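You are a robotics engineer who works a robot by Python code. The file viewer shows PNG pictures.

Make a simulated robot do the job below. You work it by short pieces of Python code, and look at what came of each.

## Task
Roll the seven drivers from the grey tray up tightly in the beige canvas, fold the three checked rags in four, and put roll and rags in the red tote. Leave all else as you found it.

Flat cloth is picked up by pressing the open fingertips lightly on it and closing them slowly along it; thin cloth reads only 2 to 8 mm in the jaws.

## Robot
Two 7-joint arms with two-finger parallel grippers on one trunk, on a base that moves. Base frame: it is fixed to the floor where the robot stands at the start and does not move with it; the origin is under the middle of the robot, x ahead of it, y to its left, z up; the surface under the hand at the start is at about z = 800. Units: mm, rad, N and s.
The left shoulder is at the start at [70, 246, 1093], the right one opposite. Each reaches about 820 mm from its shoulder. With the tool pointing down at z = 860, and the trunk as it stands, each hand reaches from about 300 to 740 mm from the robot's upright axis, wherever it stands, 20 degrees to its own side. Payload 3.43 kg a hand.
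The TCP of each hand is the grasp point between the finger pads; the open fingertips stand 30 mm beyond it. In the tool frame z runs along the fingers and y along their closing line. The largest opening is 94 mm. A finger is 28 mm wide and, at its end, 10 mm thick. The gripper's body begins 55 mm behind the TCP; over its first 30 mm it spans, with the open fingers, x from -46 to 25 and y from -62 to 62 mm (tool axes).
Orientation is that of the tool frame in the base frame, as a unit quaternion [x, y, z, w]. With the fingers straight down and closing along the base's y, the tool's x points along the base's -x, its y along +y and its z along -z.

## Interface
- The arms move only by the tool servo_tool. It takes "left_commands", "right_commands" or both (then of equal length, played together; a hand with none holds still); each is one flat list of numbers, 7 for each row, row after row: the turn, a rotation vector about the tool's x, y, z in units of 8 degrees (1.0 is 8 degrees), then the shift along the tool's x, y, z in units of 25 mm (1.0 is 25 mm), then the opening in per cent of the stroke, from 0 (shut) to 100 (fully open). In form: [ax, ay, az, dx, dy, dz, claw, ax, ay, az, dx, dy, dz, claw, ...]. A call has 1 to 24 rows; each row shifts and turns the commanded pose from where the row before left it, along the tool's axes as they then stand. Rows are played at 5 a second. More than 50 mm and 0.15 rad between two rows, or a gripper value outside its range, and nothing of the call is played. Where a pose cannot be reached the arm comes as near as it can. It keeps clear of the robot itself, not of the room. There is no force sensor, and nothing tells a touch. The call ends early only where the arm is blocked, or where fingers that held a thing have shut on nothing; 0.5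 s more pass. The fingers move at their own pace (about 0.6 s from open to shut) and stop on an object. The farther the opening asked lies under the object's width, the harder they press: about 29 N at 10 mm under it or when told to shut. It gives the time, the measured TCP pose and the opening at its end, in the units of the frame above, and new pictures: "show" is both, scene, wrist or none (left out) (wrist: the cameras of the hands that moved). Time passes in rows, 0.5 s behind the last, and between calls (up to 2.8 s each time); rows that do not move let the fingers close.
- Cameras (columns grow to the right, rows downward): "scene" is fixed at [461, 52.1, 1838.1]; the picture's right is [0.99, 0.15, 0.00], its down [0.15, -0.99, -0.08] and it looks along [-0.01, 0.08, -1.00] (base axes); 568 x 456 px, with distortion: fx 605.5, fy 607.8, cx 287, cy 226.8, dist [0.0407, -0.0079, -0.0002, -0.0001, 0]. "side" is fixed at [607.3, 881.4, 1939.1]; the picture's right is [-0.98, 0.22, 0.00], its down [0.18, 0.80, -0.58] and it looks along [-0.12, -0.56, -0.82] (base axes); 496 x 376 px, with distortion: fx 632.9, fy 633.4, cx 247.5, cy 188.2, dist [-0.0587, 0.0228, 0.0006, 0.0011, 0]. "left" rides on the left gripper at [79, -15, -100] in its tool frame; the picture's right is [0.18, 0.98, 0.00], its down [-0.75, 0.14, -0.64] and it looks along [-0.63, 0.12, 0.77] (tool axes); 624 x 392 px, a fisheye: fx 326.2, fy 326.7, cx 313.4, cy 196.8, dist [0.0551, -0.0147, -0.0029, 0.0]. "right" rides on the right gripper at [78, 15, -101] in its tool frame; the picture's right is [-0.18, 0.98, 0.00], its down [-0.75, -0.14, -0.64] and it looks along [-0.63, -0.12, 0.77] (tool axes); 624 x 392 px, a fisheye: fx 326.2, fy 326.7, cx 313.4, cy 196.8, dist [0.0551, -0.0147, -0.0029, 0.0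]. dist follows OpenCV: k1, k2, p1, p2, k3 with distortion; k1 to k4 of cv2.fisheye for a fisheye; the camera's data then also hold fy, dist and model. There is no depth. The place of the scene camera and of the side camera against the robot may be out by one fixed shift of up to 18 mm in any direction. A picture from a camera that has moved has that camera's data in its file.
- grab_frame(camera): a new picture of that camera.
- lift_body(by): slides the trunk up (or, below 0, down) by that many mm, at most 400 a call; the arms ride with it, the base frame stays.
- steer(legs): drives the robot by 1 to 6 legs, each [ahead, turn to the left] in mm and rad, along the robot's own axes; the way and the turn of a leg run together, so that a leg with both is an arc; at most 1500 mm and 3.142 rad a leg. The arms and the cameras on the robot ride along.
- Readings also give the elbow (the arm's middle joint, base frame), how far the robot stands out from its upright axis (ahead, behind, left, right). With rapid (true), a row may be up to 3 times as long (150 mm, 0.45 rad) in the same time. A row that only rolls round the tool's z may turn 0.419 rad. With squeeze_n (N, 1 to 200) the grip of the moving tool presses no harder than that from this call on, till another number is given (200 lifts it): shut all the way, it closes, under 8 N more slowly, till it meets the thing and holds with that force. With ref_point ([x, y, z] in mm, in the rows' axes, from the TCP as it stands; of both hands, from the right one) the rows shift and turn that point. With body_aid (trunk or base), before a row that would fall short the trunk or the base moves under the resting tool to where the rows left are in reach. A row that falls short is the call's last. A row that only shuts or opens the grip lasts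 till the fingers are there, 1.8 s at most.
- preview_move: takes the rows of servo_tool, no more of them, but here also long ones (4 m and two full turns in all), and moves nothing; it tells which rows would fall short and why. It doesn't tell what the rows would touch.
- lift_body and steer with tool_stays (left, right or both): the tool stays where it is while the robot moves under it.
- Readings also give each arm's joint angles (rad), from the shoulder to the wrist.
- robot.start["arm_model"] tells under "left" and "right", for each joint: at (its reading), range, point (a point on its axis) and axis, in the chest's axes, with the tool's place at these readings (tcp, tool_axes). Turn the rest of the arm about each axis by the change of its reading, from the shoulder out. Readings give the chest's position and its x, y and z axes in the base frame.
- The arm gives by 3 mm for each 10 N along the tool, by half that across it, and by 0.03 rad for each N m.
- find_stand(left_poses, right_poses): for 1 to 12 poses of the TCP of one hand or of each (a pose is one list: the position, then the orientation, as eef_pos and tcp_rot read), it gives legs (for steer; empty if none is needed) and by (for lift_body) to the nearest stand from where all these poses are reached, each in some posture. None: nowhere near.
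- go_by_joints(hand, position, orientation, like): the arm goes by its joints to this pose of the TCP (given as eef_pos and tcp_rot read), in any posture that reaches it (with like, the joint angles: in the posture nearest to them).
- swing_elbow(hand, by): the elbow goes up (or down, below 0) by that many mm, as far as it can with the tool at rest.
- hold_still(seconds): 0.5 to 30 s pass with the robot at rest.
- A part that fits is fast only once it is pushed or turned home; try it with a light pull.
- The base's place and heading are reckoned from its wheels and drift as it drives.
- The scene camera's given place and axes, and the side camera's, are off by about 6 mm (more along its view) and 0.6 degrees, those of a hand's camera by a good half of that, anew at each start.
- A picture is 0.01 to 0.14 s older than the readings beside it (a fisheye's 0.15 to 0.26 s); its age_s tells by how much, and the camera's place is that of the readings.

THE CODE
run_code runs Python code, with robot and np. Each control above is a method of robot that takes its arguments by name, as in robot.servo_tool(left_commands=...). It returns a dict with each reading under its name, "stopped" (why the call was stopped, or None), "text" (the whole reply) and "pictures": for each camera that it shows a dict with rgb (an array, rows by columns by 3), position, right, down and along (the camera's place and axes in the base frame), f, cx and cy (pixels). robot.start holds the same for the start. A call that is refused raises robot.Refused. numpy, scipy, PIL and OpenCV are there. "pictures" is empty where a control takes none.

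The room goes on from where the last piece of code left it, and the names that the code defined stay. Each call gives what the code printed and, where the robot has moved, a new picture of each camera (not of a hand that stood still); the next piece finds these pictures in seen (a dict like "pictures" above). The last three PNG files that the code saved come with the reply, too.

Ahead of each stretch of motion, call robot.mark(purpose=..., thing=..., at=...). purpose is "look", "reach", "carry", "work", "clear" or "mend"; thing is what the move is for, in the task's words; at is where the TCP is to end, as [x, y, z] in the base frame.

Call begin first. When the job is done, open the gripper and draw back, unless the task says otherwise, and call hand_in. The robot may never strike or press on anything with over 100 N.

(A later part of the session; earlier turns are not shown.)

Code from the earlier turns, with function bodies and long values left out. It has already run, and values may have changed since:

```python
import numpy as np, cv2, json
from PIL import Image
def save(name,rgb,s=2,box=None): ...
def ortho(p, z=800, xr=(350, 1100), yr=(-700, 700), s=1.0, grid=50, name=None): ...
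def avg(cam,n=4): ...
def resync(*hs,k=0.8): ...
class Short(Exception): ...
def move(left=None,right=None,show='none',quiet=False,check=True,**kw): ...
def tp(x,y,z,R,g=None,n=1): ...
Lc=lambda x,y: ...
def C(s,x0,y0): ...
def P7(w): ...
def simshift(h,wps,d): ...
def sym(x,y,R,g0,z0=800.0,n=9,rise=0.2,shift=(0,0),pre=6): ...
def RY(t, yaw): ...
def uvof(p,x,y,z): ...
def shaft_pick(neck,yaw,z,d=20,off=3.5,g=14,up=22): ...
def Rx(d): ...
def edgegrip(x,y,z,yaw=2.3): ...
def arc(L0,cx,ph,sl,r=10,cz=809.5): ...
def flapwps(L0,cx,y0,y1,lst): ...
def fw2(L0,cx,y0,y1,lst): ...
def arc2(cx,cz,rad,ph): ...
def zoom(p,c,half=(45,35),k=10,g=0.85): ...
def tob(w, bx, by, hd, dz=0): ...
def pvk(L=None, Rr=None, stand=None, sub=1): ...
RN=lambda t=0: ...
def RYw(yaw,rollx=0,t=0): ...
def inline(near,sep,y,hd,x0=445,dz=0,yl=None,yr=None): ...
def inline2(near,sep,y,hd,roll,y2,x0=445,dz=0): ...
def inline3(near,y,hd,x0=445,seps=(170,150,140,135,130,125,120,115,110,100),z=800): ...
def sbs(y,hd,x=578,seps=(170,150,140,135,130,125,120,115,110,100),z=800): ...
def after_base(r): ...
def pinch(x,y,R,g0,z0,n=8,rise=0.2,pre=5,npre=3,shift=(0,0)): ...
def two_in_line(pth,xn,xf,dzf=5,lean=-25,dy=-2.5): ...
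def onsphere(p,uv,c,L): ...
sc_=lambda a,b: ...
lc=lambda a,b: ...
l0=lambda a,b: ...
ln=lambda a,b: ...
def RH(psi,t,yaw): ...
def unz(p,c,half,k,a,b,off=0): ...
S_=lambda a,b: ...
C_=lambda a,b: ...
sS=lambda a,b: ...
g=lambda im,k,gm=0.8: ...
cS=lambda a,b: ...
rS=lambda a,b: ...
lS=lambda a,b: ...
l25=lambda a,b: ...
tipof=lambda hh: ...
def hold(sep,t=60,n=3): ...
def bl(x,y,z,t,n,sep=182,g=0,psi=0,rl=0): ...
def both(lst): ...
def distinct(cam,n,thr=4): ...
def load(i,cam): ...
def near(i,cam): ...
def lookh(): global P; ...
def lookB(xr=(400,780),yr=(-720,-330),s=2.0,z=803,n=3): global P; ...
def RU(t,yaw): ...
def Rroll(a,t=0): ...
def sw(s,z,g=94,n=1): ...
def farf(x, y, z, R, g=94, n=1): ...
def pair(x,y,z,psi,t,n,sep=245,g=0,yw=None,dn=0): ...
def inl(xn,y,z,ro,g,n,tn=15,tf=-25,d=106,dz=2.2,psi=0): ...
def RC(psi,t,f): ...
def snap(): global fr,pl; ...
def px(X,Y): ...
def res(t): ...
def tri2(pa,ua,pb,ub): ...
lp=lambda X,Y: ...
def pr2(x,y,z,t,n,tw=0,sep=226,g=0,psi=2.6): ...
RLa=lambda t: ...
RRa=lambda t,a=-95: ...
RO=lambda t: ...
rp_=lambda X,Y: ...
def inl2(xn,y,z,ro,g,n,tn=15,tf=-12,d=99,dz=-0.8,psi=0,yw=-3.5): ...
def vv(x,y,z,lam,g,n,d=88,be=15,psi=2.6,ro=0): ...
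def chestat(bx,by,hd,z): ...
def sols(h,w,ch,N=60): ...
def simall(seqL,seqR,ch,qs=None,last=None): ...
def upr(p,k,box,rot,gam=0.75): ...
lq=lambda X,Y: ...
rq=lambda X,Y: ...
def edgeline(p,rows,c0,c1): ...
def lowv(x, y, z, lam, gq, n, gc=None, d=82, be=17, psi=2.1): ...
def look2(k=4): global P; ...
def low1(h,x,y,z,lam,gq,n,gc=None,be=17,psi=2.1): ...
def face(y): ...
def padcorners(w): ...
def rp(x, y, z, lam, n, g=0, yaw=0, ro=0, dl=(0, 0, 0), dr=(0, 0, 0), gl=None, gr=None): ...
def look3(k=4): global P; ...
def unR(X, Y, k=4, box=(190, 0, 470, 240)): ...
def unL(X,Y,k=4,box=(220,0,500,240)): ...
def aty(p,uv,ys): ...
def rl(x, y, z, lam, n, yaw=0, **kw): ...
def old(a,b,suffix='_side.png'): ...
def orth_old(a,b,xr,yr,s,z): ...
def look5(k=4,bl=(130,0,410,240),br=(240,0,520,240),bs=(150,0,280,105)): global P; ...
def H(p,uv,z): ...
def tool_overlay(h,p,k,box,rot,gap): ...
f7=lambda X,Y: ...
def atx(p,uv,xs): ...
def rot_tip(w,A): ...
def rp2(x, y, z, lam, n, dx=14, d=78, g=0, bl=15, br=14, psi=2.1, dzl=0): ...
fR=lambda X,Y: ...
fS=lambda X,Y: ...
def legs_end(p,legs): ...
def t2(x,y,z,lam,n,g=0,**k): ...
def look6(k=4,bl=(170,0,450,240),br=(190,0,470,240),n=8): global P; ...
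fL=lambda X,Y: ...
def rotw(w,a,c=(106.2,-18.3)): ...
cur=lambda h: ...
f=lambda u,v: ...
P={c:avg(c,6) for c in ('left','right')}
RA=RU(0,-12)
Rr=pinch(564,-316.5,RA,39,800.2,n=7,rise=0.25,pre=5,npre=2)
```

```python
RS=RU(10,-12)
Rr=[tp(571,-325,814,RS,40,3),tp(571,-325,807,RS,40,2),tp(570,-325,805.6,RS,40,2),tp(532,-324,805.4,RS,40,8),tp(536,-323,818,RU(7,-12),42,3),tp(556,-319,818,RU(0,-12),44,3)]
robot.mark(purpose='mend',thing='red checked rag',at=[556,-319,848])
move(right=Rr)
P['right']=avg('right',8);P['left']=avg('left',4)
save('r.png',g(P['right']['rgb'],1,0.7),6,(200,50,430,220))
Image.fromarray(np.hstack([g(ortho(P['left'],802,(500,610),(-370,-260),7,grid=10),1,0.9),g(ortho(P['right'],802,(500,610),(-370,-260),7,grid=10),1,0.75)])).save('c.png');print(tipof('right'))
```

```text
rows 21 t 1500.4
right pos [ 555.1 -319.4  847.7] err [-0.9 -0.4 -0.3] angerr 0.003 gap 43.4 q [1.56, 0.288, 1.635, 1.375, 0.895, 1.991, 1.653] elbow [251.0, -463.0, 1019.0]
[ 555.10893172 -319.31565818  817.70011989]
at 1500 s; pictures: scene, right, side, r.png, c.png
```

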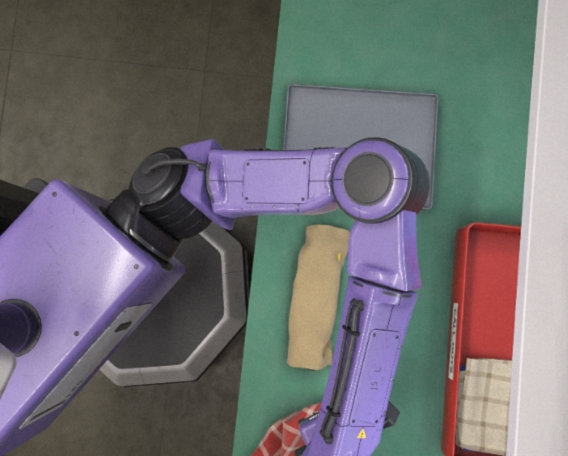

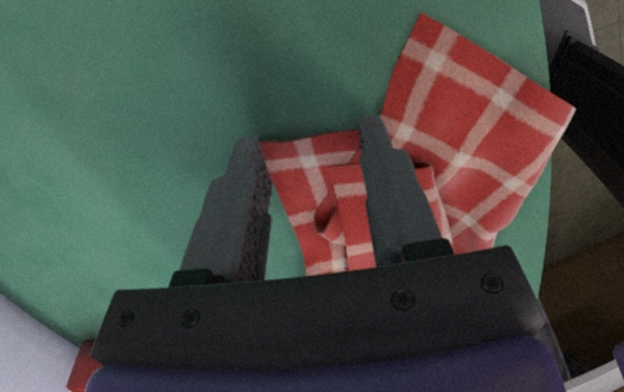

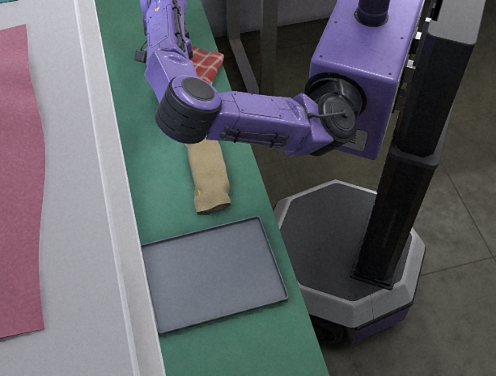

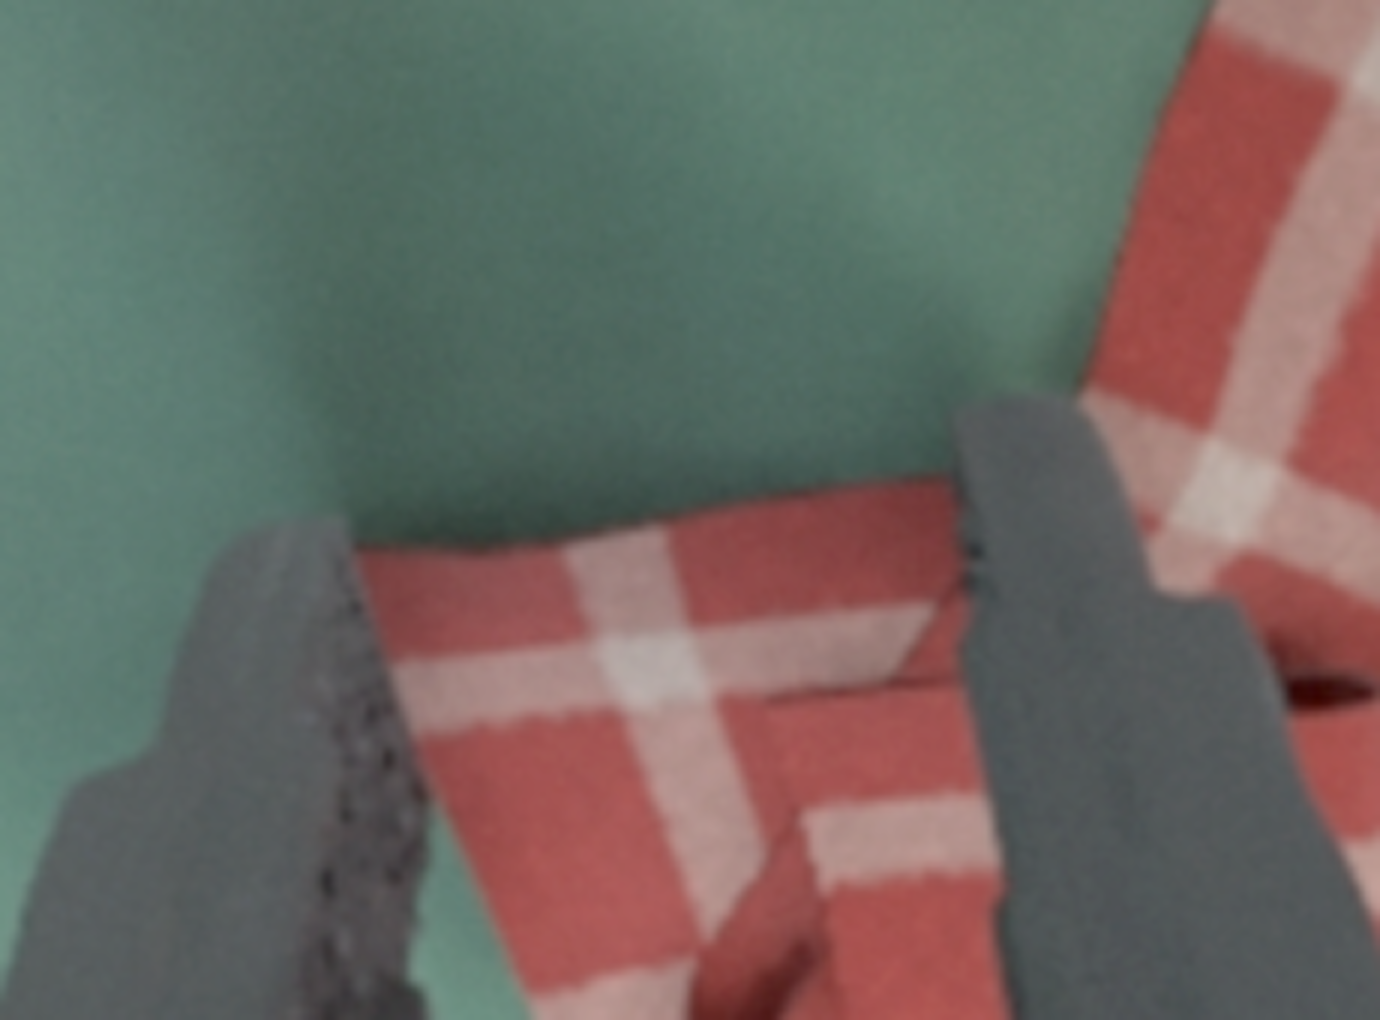

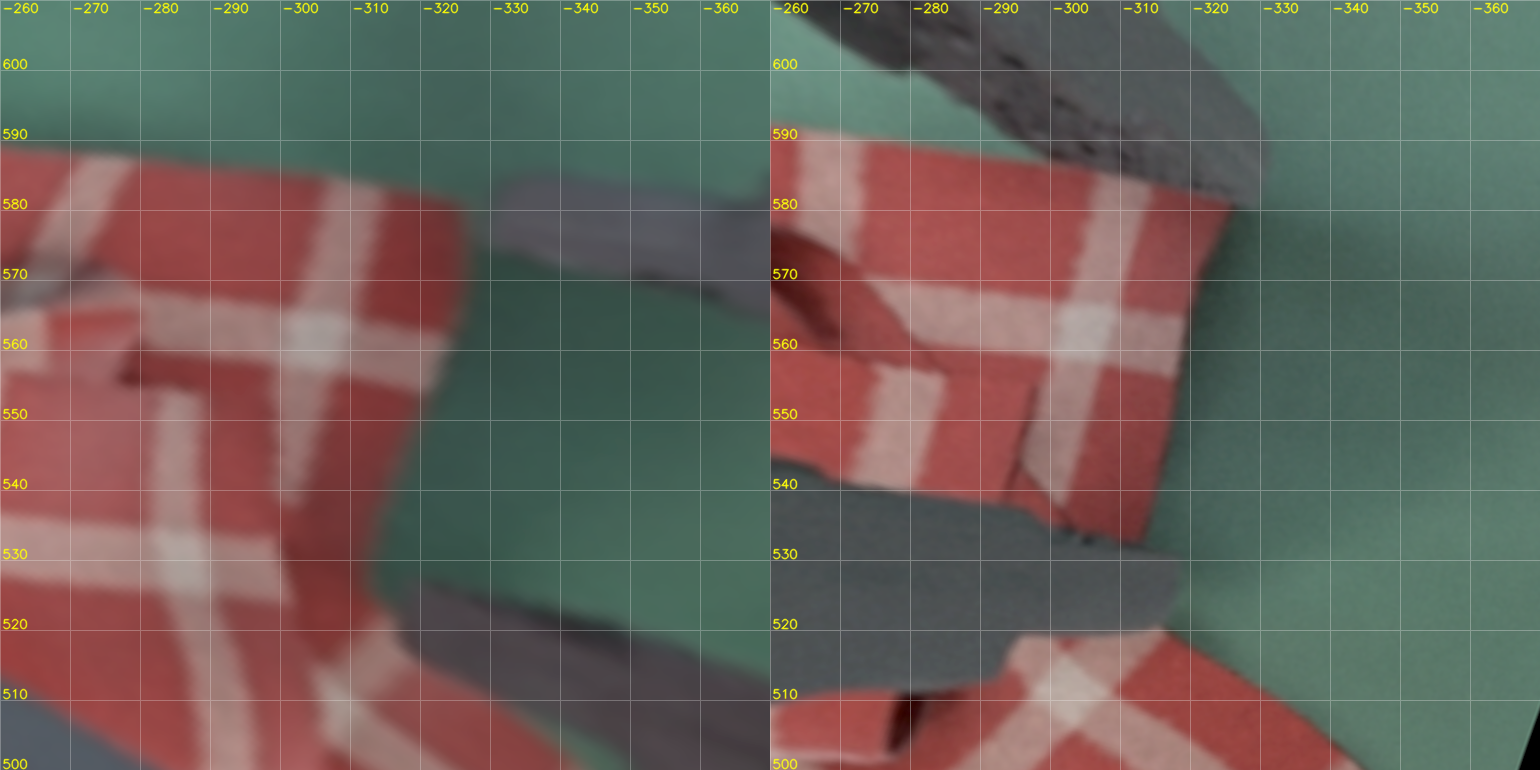

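```python
RA=RU(0,-7)
Rr=[tp(562,-317,808,RA,31,3)]+pinch(562,-317,RA,31,799.3,n=6,rise=0.25,pre=4,npre=2)
try: move(right=Rr)
except Short as e: print(e)
P['right']=avg('right',8);P['left']=avg('left',4)
save('r.png',g(P['right']['rgb'],1,0.7),6,(200,50,430,220));save('l.png',g(P['left']['rgb'],1,0.9),8,(370,120,500,260));print(tipof('right'))
```

```text
rows 15 t 1509.6
right pos [ 561.5 -317.3  831.3] err [-0.5 -0.3  1.1] angerr 0.003 gap 0.0 q [1.541, 0.264, 1.614, 1.342, 0.897, 1.95, 1.574] elbow [256.0, -457.0, 1013.0]
[ 561.58473838 -317.30510472  801.30012011]
at 1510 s; pictures: scene, right, side, r.png, l.png
```

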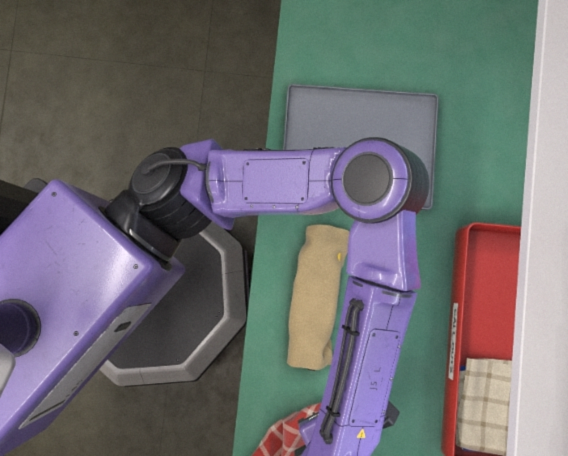

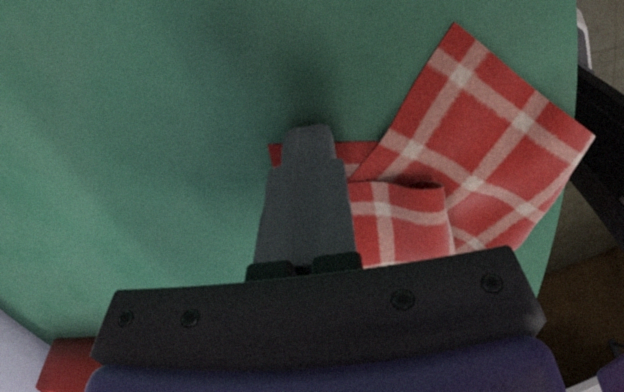

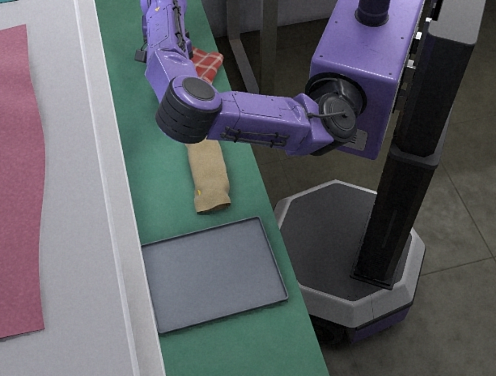

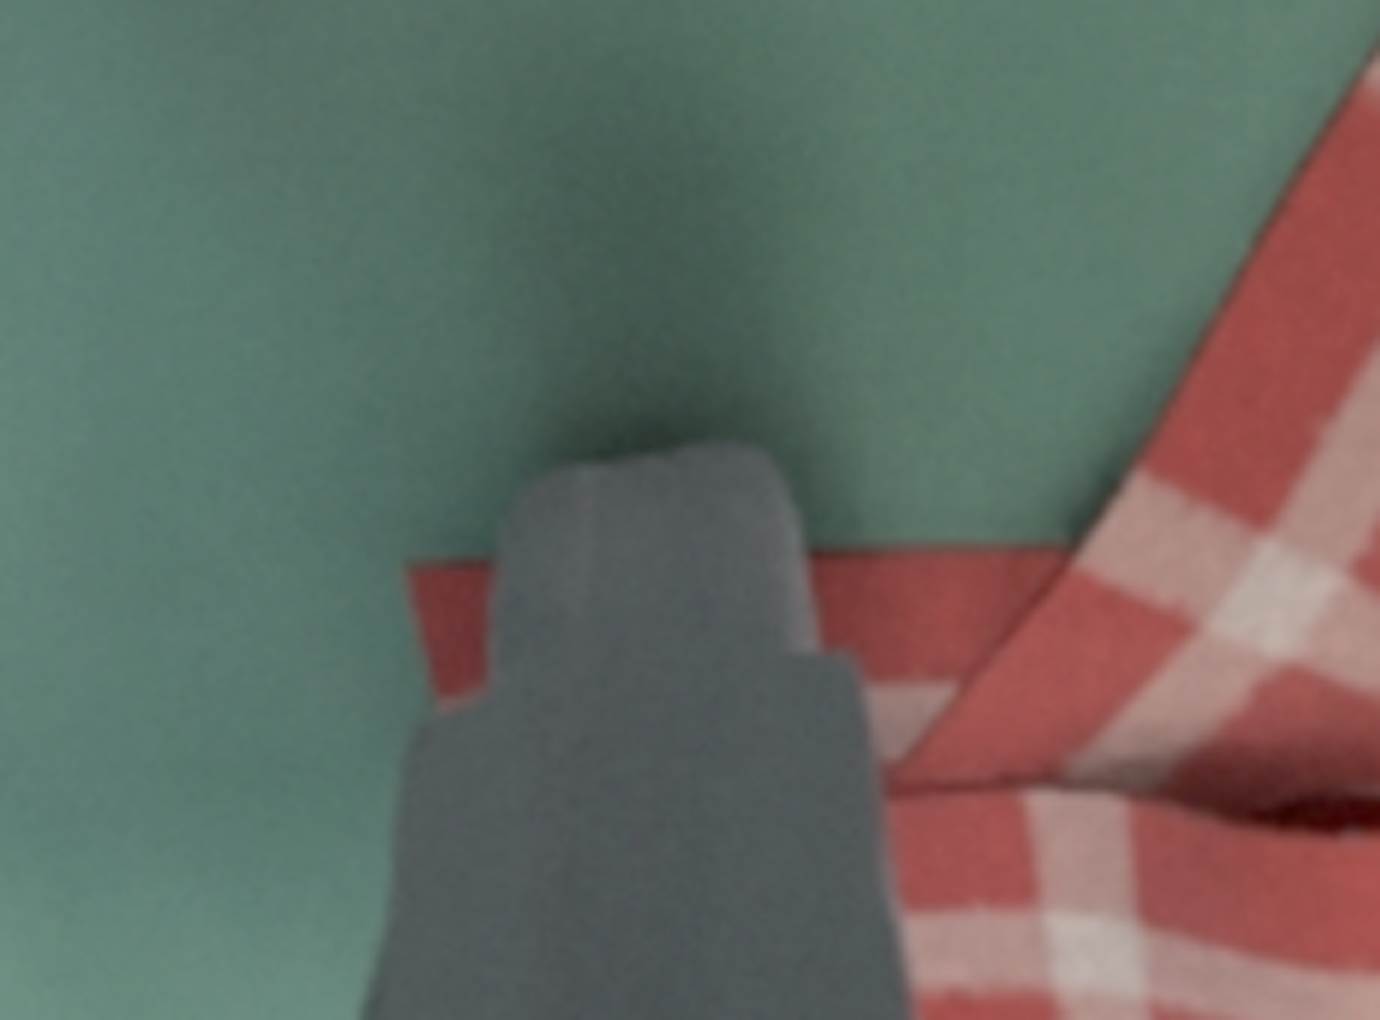

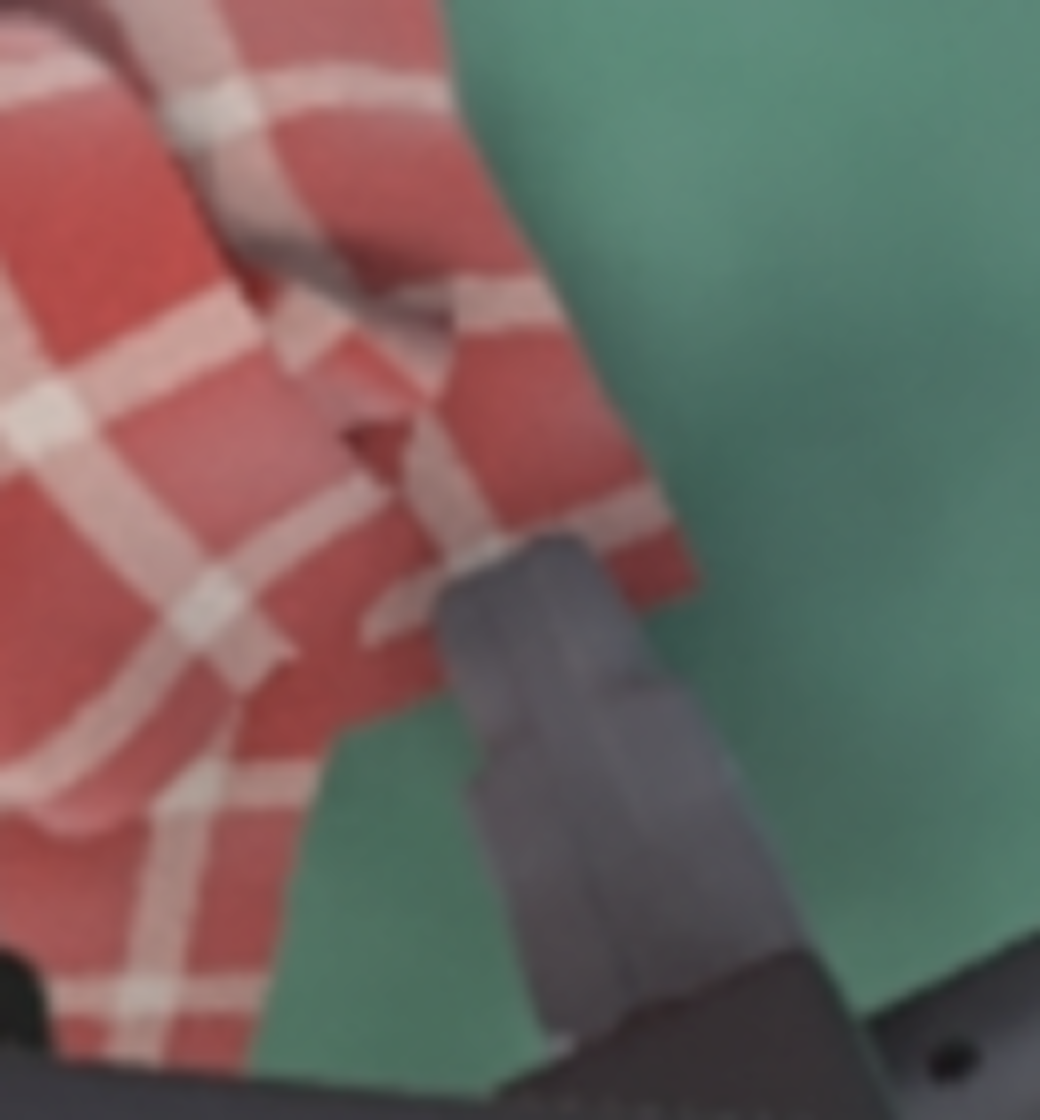

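```python
Rr=[tp(562,-319,800.2,RA,0,1),tp(568,-360,800.2,RU(0,-9),0,8),tp(568,-361,811,RU(0,-9),0,2),tp(556,-356,817,RU(0,-10),50,3)]
robot.mark(purpose='mend',thing='red checked rag',at=[556,-356,847])
try: move(right=Rr)
except Short as e: print(e)
P['right']=avg('right',8);P['left']=avg('left',4)
save('r.png',g(P['right']['rgb'],1,0.7),5,(180,30,460,240))
Image.fromarray(np.hstack([g(ortho(P['left'],802,(490,610),(-390,-270),6.5,grid=10),1,0.9),g(ortho(P['right'],802,(490,610),(-390,-270),6.5,grid=10),1,0.75)])).save('c.png');print(tipof('right'))
```

```text
rows 14 t 1512.9
right pos [ 556.2 -357.4  847. ] err [ 0.2 -1.4  0. ] angerr 0.005 gap 50.4 q [1.573, 0.34, 1.618, 1.342, 0.916, 1.97, 1.538] elbow [240.0, -474.0, 1022.0]
[ 556.29180321 -357.3227173   817.00024001]
at 1513 s; pictures: scene, right, side, r.png, c.png
```

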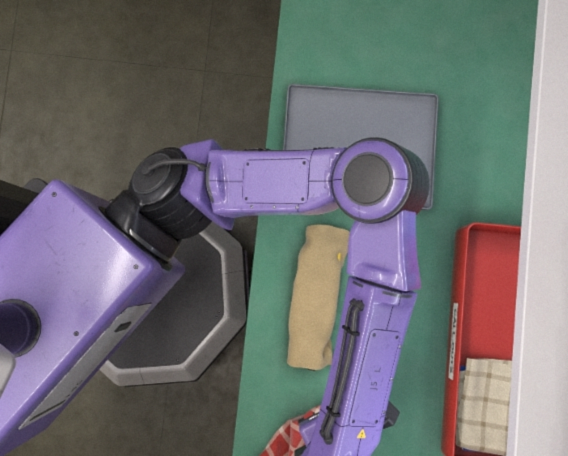

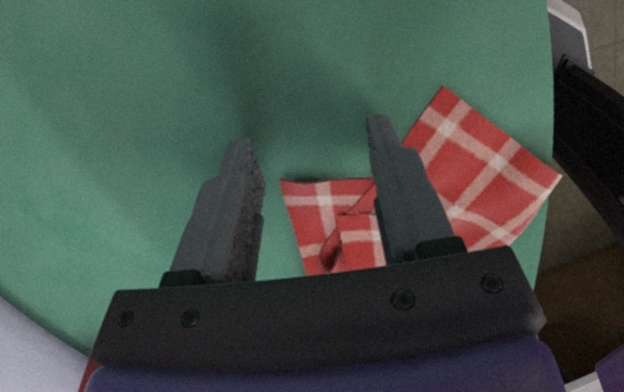

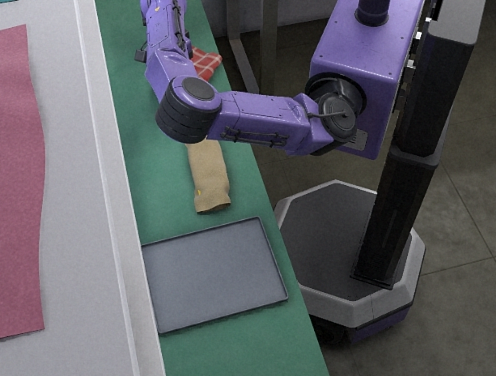

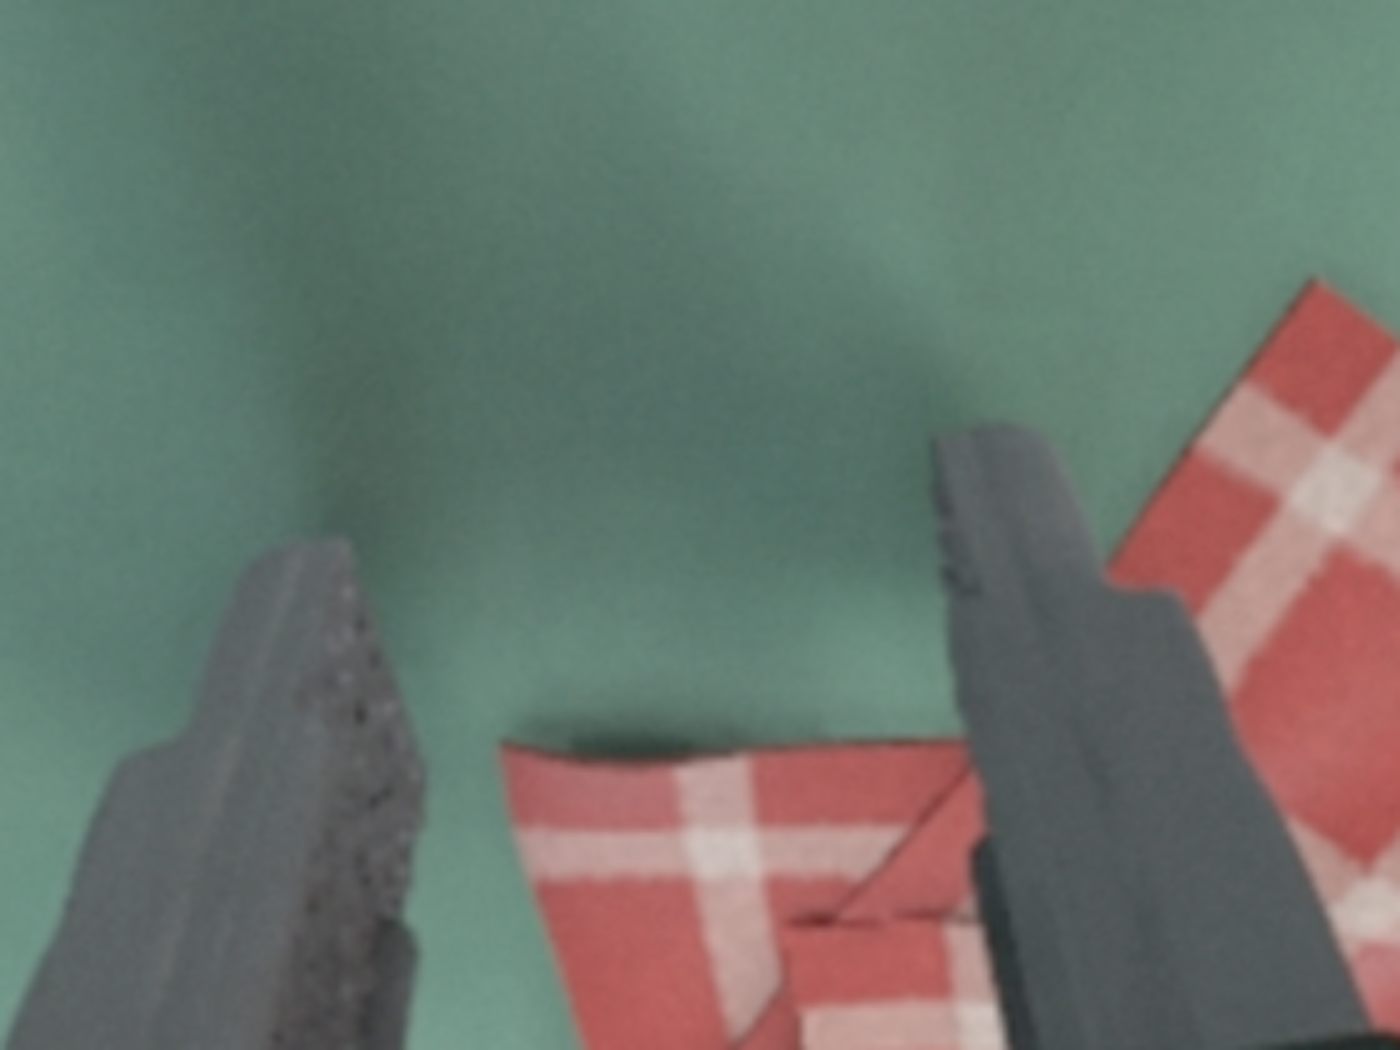

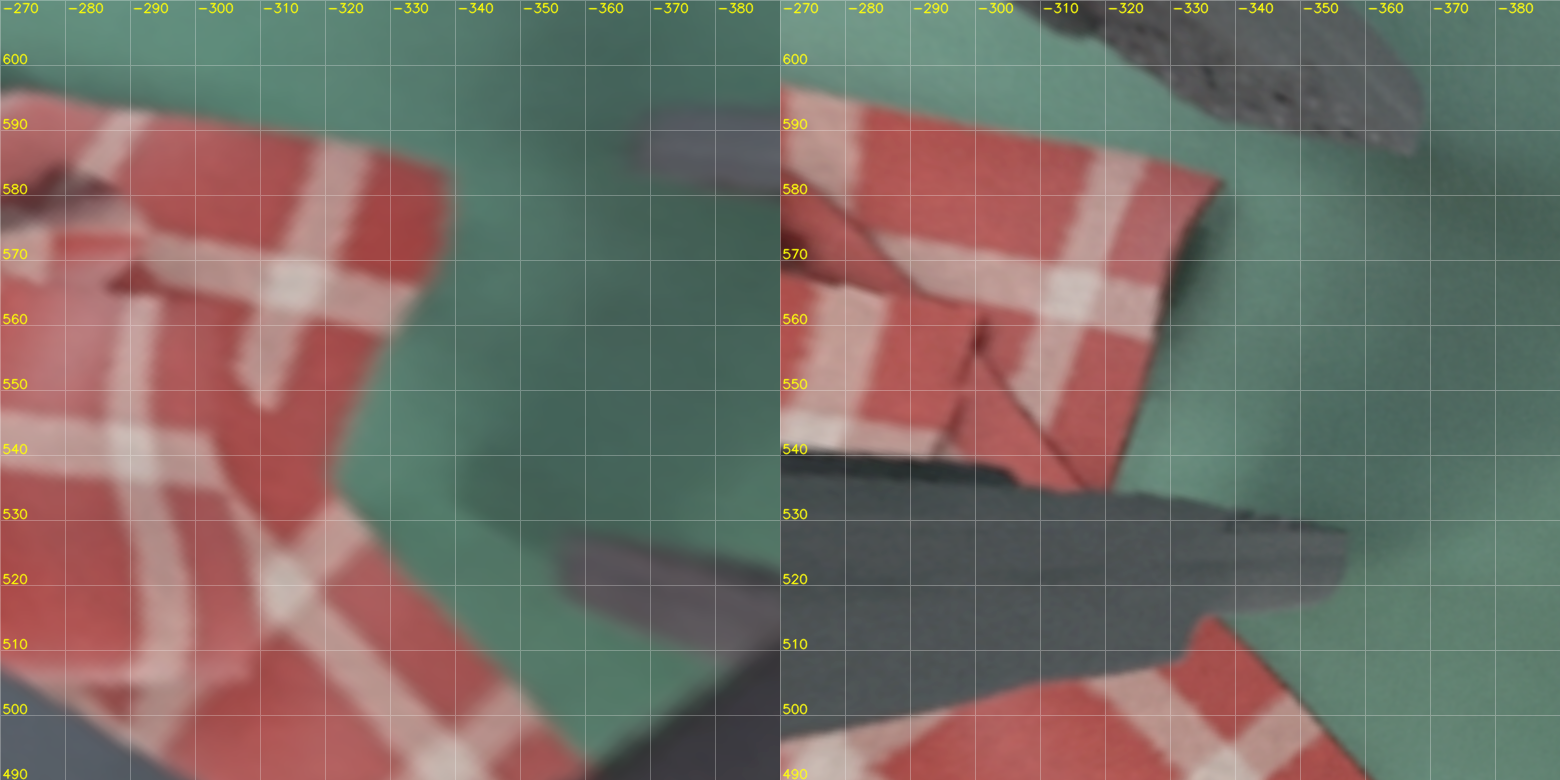

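```python
RS=RU(10,-22)
Rr=[tp(549,-333,815,RS,50,4),tp(549,-333,807.5,RS,50,2),tp(548,-333,806.2,RS,50,2),tp(495,-310,806.2,RS,50,10),tp(500,-312,822,RU(7,-20),50,3),tp(552,-320,819,RU(0,-14),50,5)]
robot.mark(purpose='mend',thing='red checked rag',at=[552,-320,849])
move(right=Rr)
P['right']=avg('right',8);P['left']=avg('left',4)
save('r.png',g(P['right']['rgb'],1,0.7),4,(160,0,560,270))
Image.fromarray(np.hstack([g(ortho(P['left'],802,(490,610),(-380,-260),6.5,grid=10),1,0.9),g(ortho(P['right'],802,(490,610),(-380,-260),6.5,grid=10),1,0.75)])).save('c.png');print(tipof('right'))
```

```text
rows 26 t 1519.1
right pos [ 551.2 -321.   848.9] err [-0.8 -1.  -0.1] angerr 0.004 gap 50.4 q [1.55, 0.304, 1.649, 1.4, 0.878, 2.0, 1.688] elbow [248.0, -466.0, 1018.0]
[ 551.29452181 -320.92610985  818.9002399 ]
at 1519 s; pictures: scene, right, side, r.png, c.png
```

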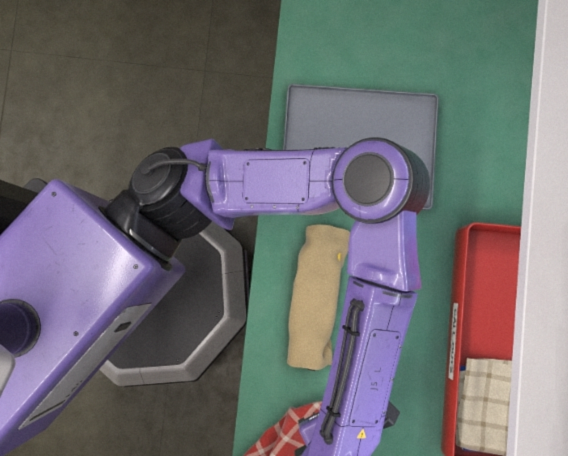

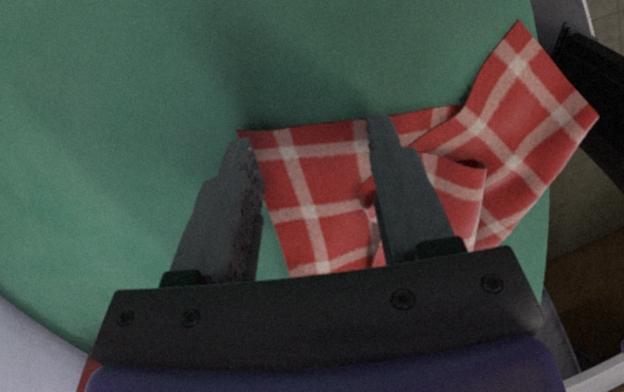

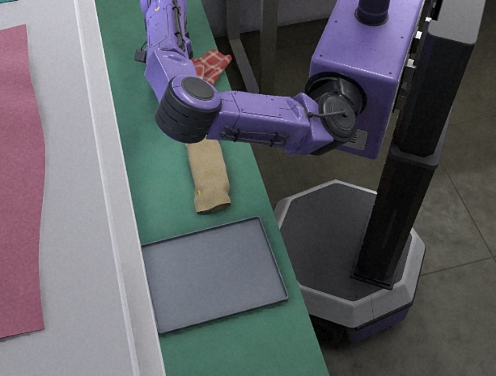

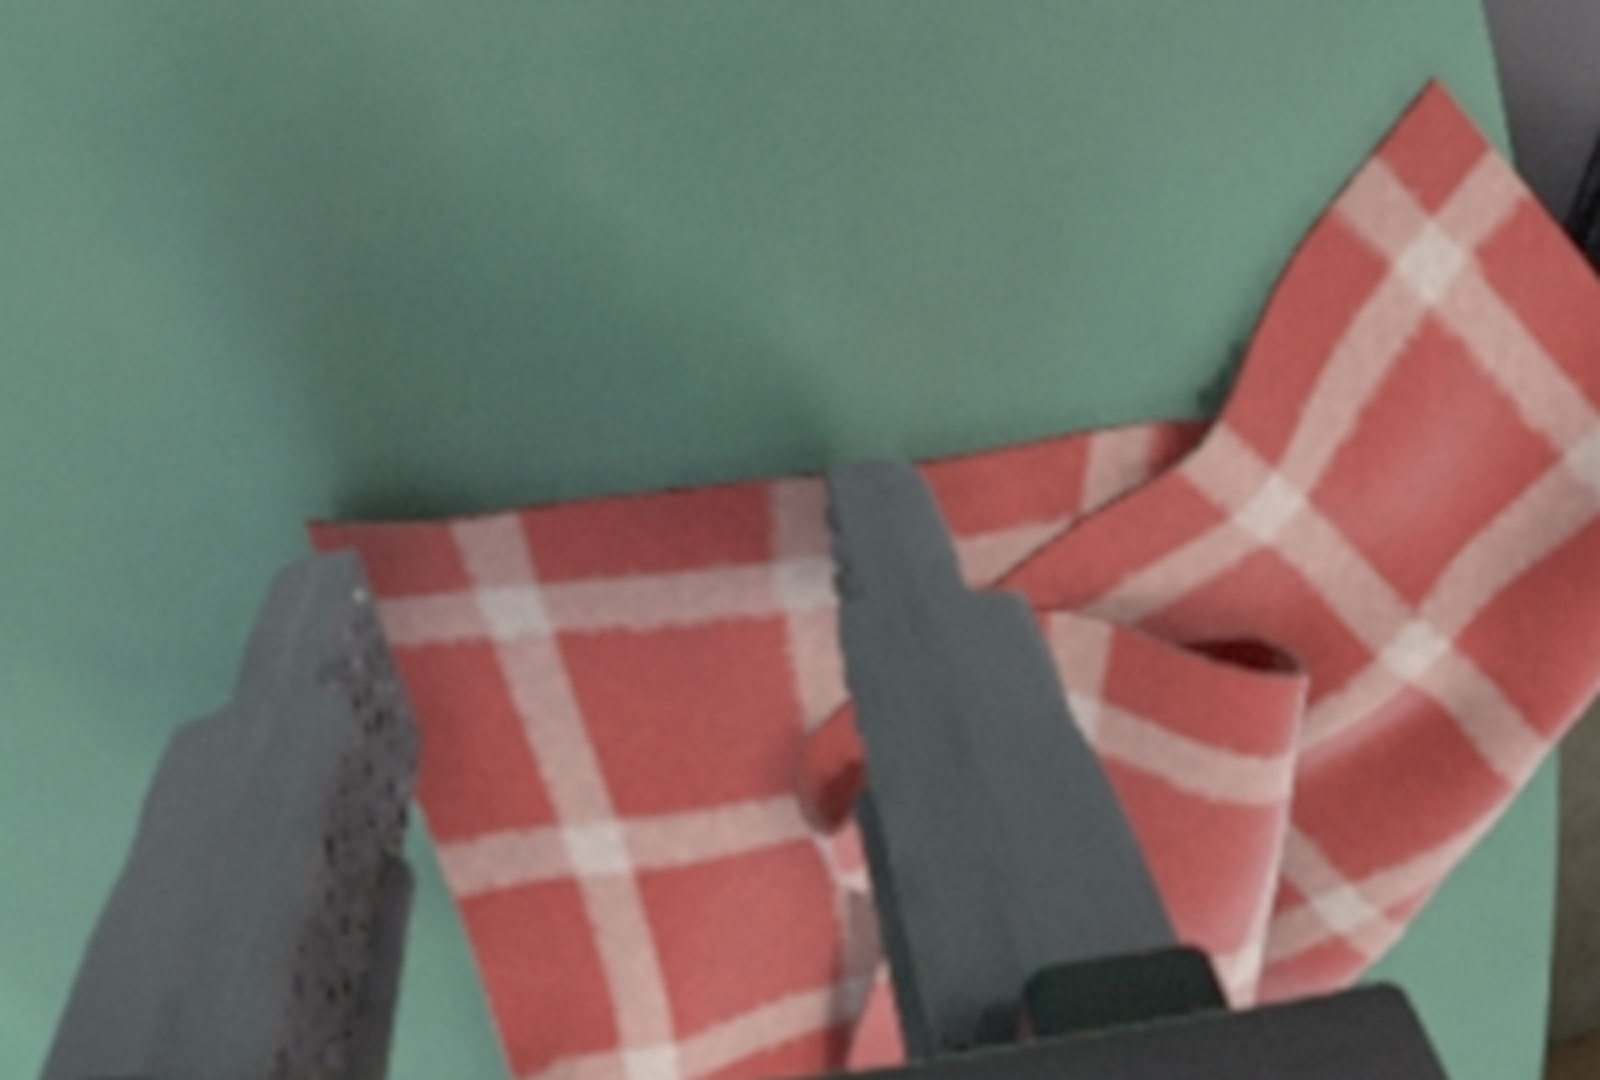

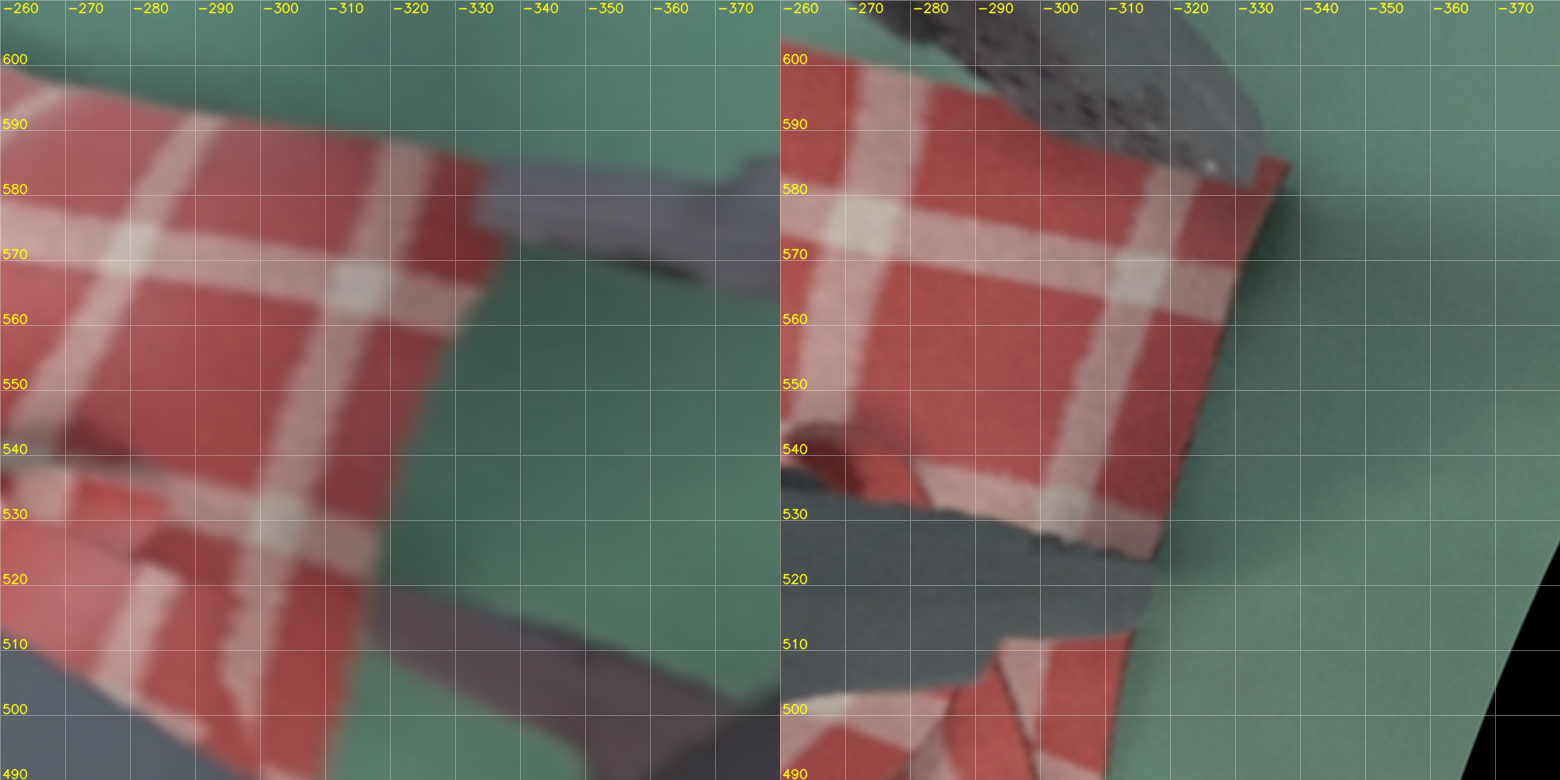

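```python
RA=RU(0,-15)
resync('right',k=0.7)
Rr=[tp(555.5,-312,809,RA,50,2)]+pinch(555.5,-312,RA,50,799.2,n=9,rise=0.2,pre=5,npre=2)
try: move(right=Rr)
except Short as e: print(e)
P['right']=avg('right',8);P['left']=avg('left',4)
save('r.png',g(P['right']['rgb'],1,0.7),6,(200,50,430,220));save('l.png',g(P['left']['rgb'],1,0.9),5,(230,40,500,270));print(tipof('right'))
```

```text
rows 17 t 1524.8
right pos [ 555.5 -312.   831.3] err [0.  0.  0.6] angerr 0.006 gap 10.1 q [1.517, 0.272, 1.641, 1.381, 0.859, 1.974, 1.733] elbow [254.0, -459.0, 1008.0]
[ 555.5728052  -312.09535442  801.30023989]
at 1525 s; pictures: scene, right, side, r.png, l.png
```

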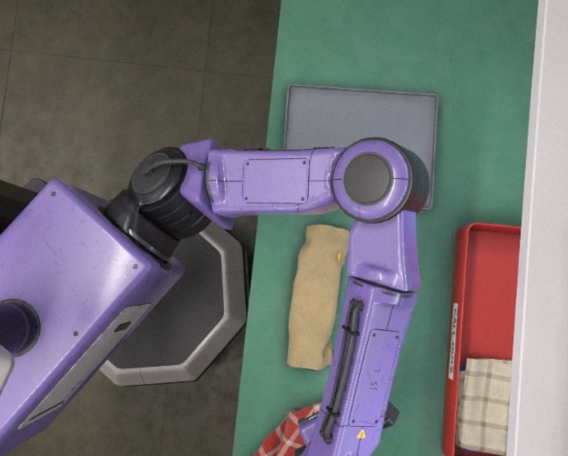

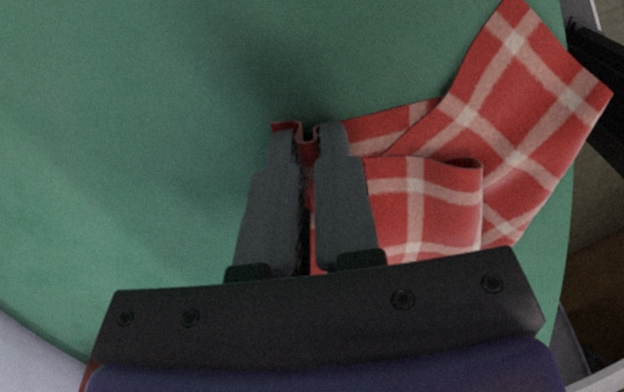

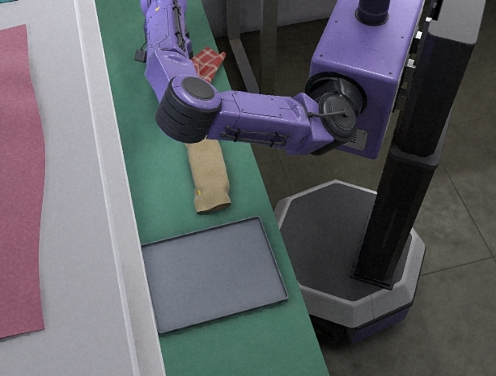

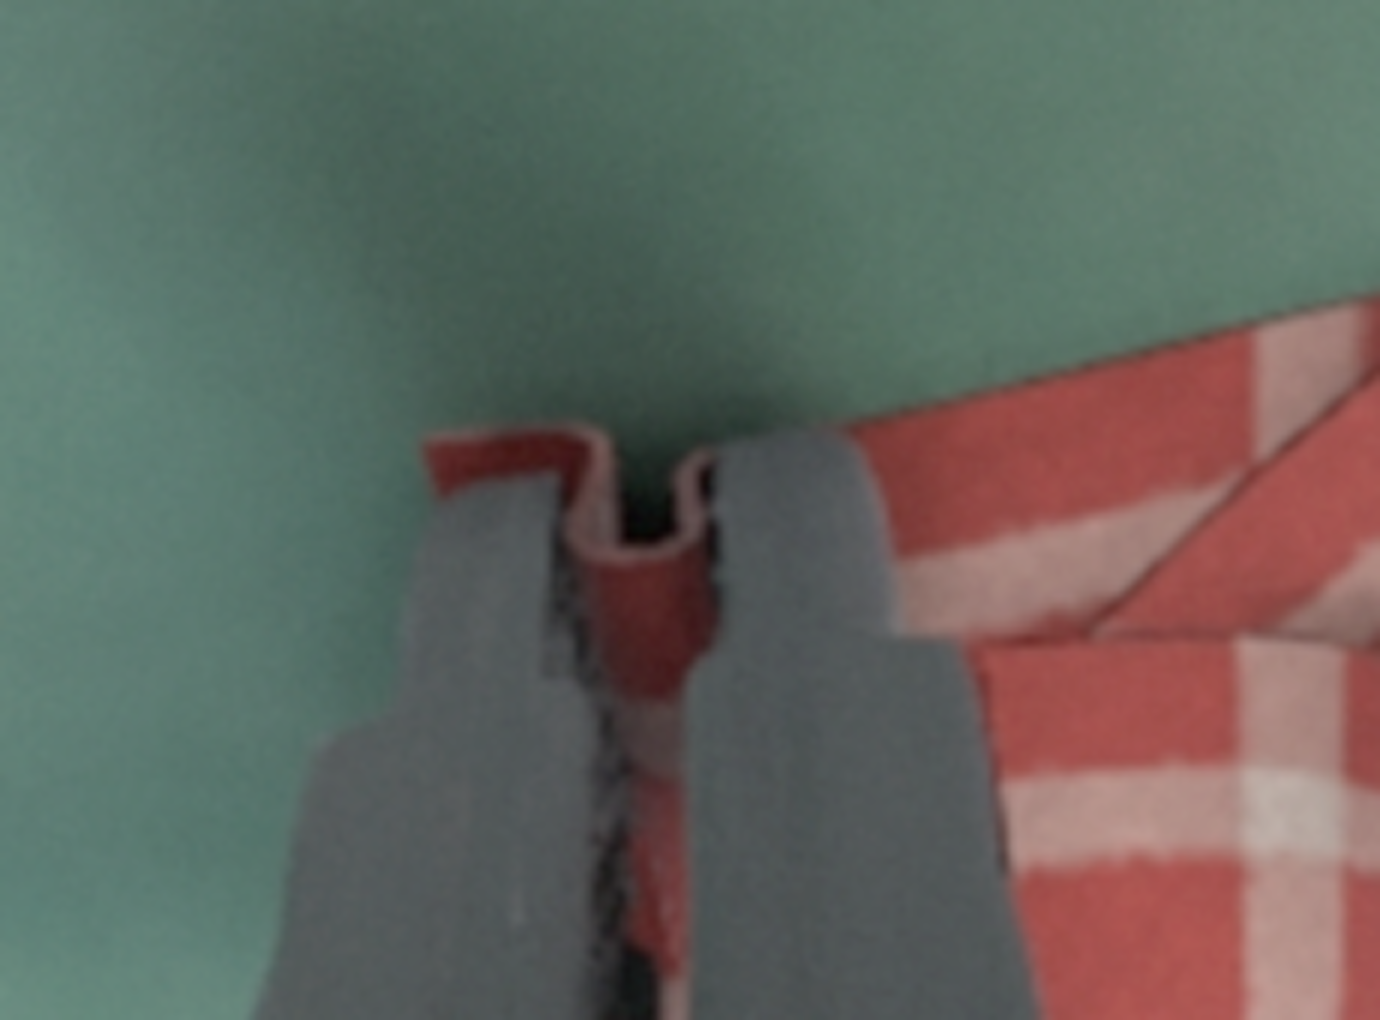

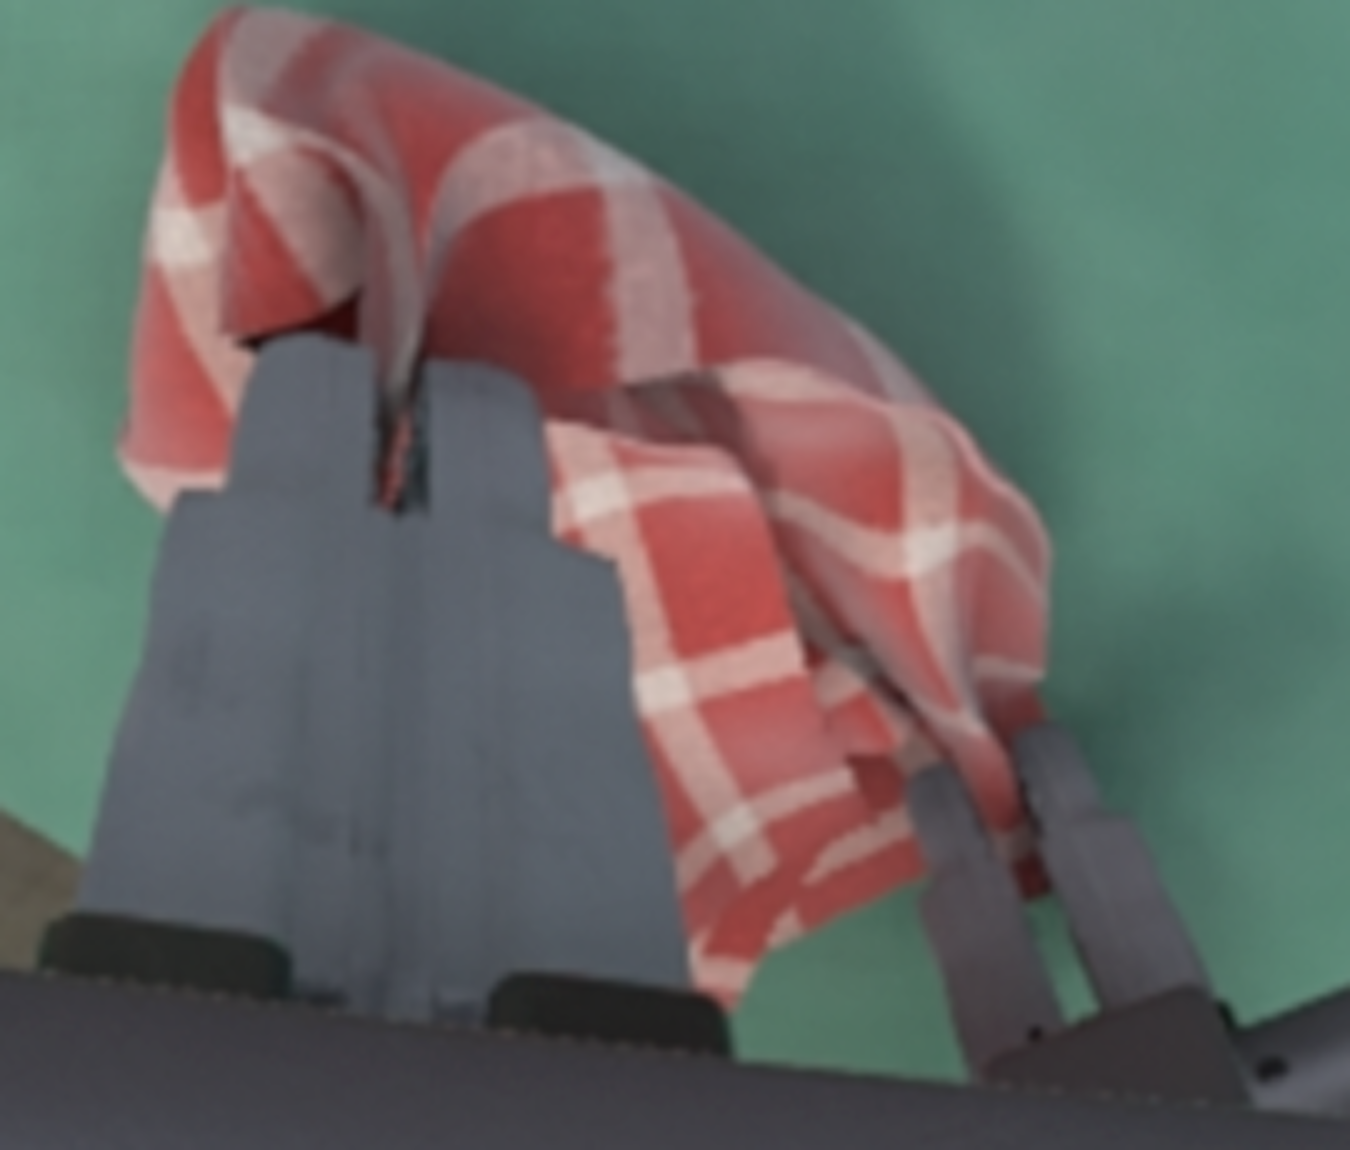

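```python
try: move(right=[tp(555.5,-312,802,RA,0,2),tp(555.5,-312,803.5,RA,0,2)])
except Short as e: print(e)
P['right']=avg('right',4)
save('r.png',g(P['right']['rgb'],1,0.7),6,(200,50,430,220));print(tipof('right'))
```

```text
rows 4 t 1526.0
right pos [ 555.7 -312.   832.6] err [ 0.2  0.  -0.9] angerr 0.005 gap 9.9 q [1.52, 0.274, 1.641, 1.381, 0.86, 1.976, 1.731] elbow [254.0, -459.0, 1009.0]
[ 555.78415366 -312.0112325   802.60012013]
at 1526 s; pictures: scene, side, r.png
```

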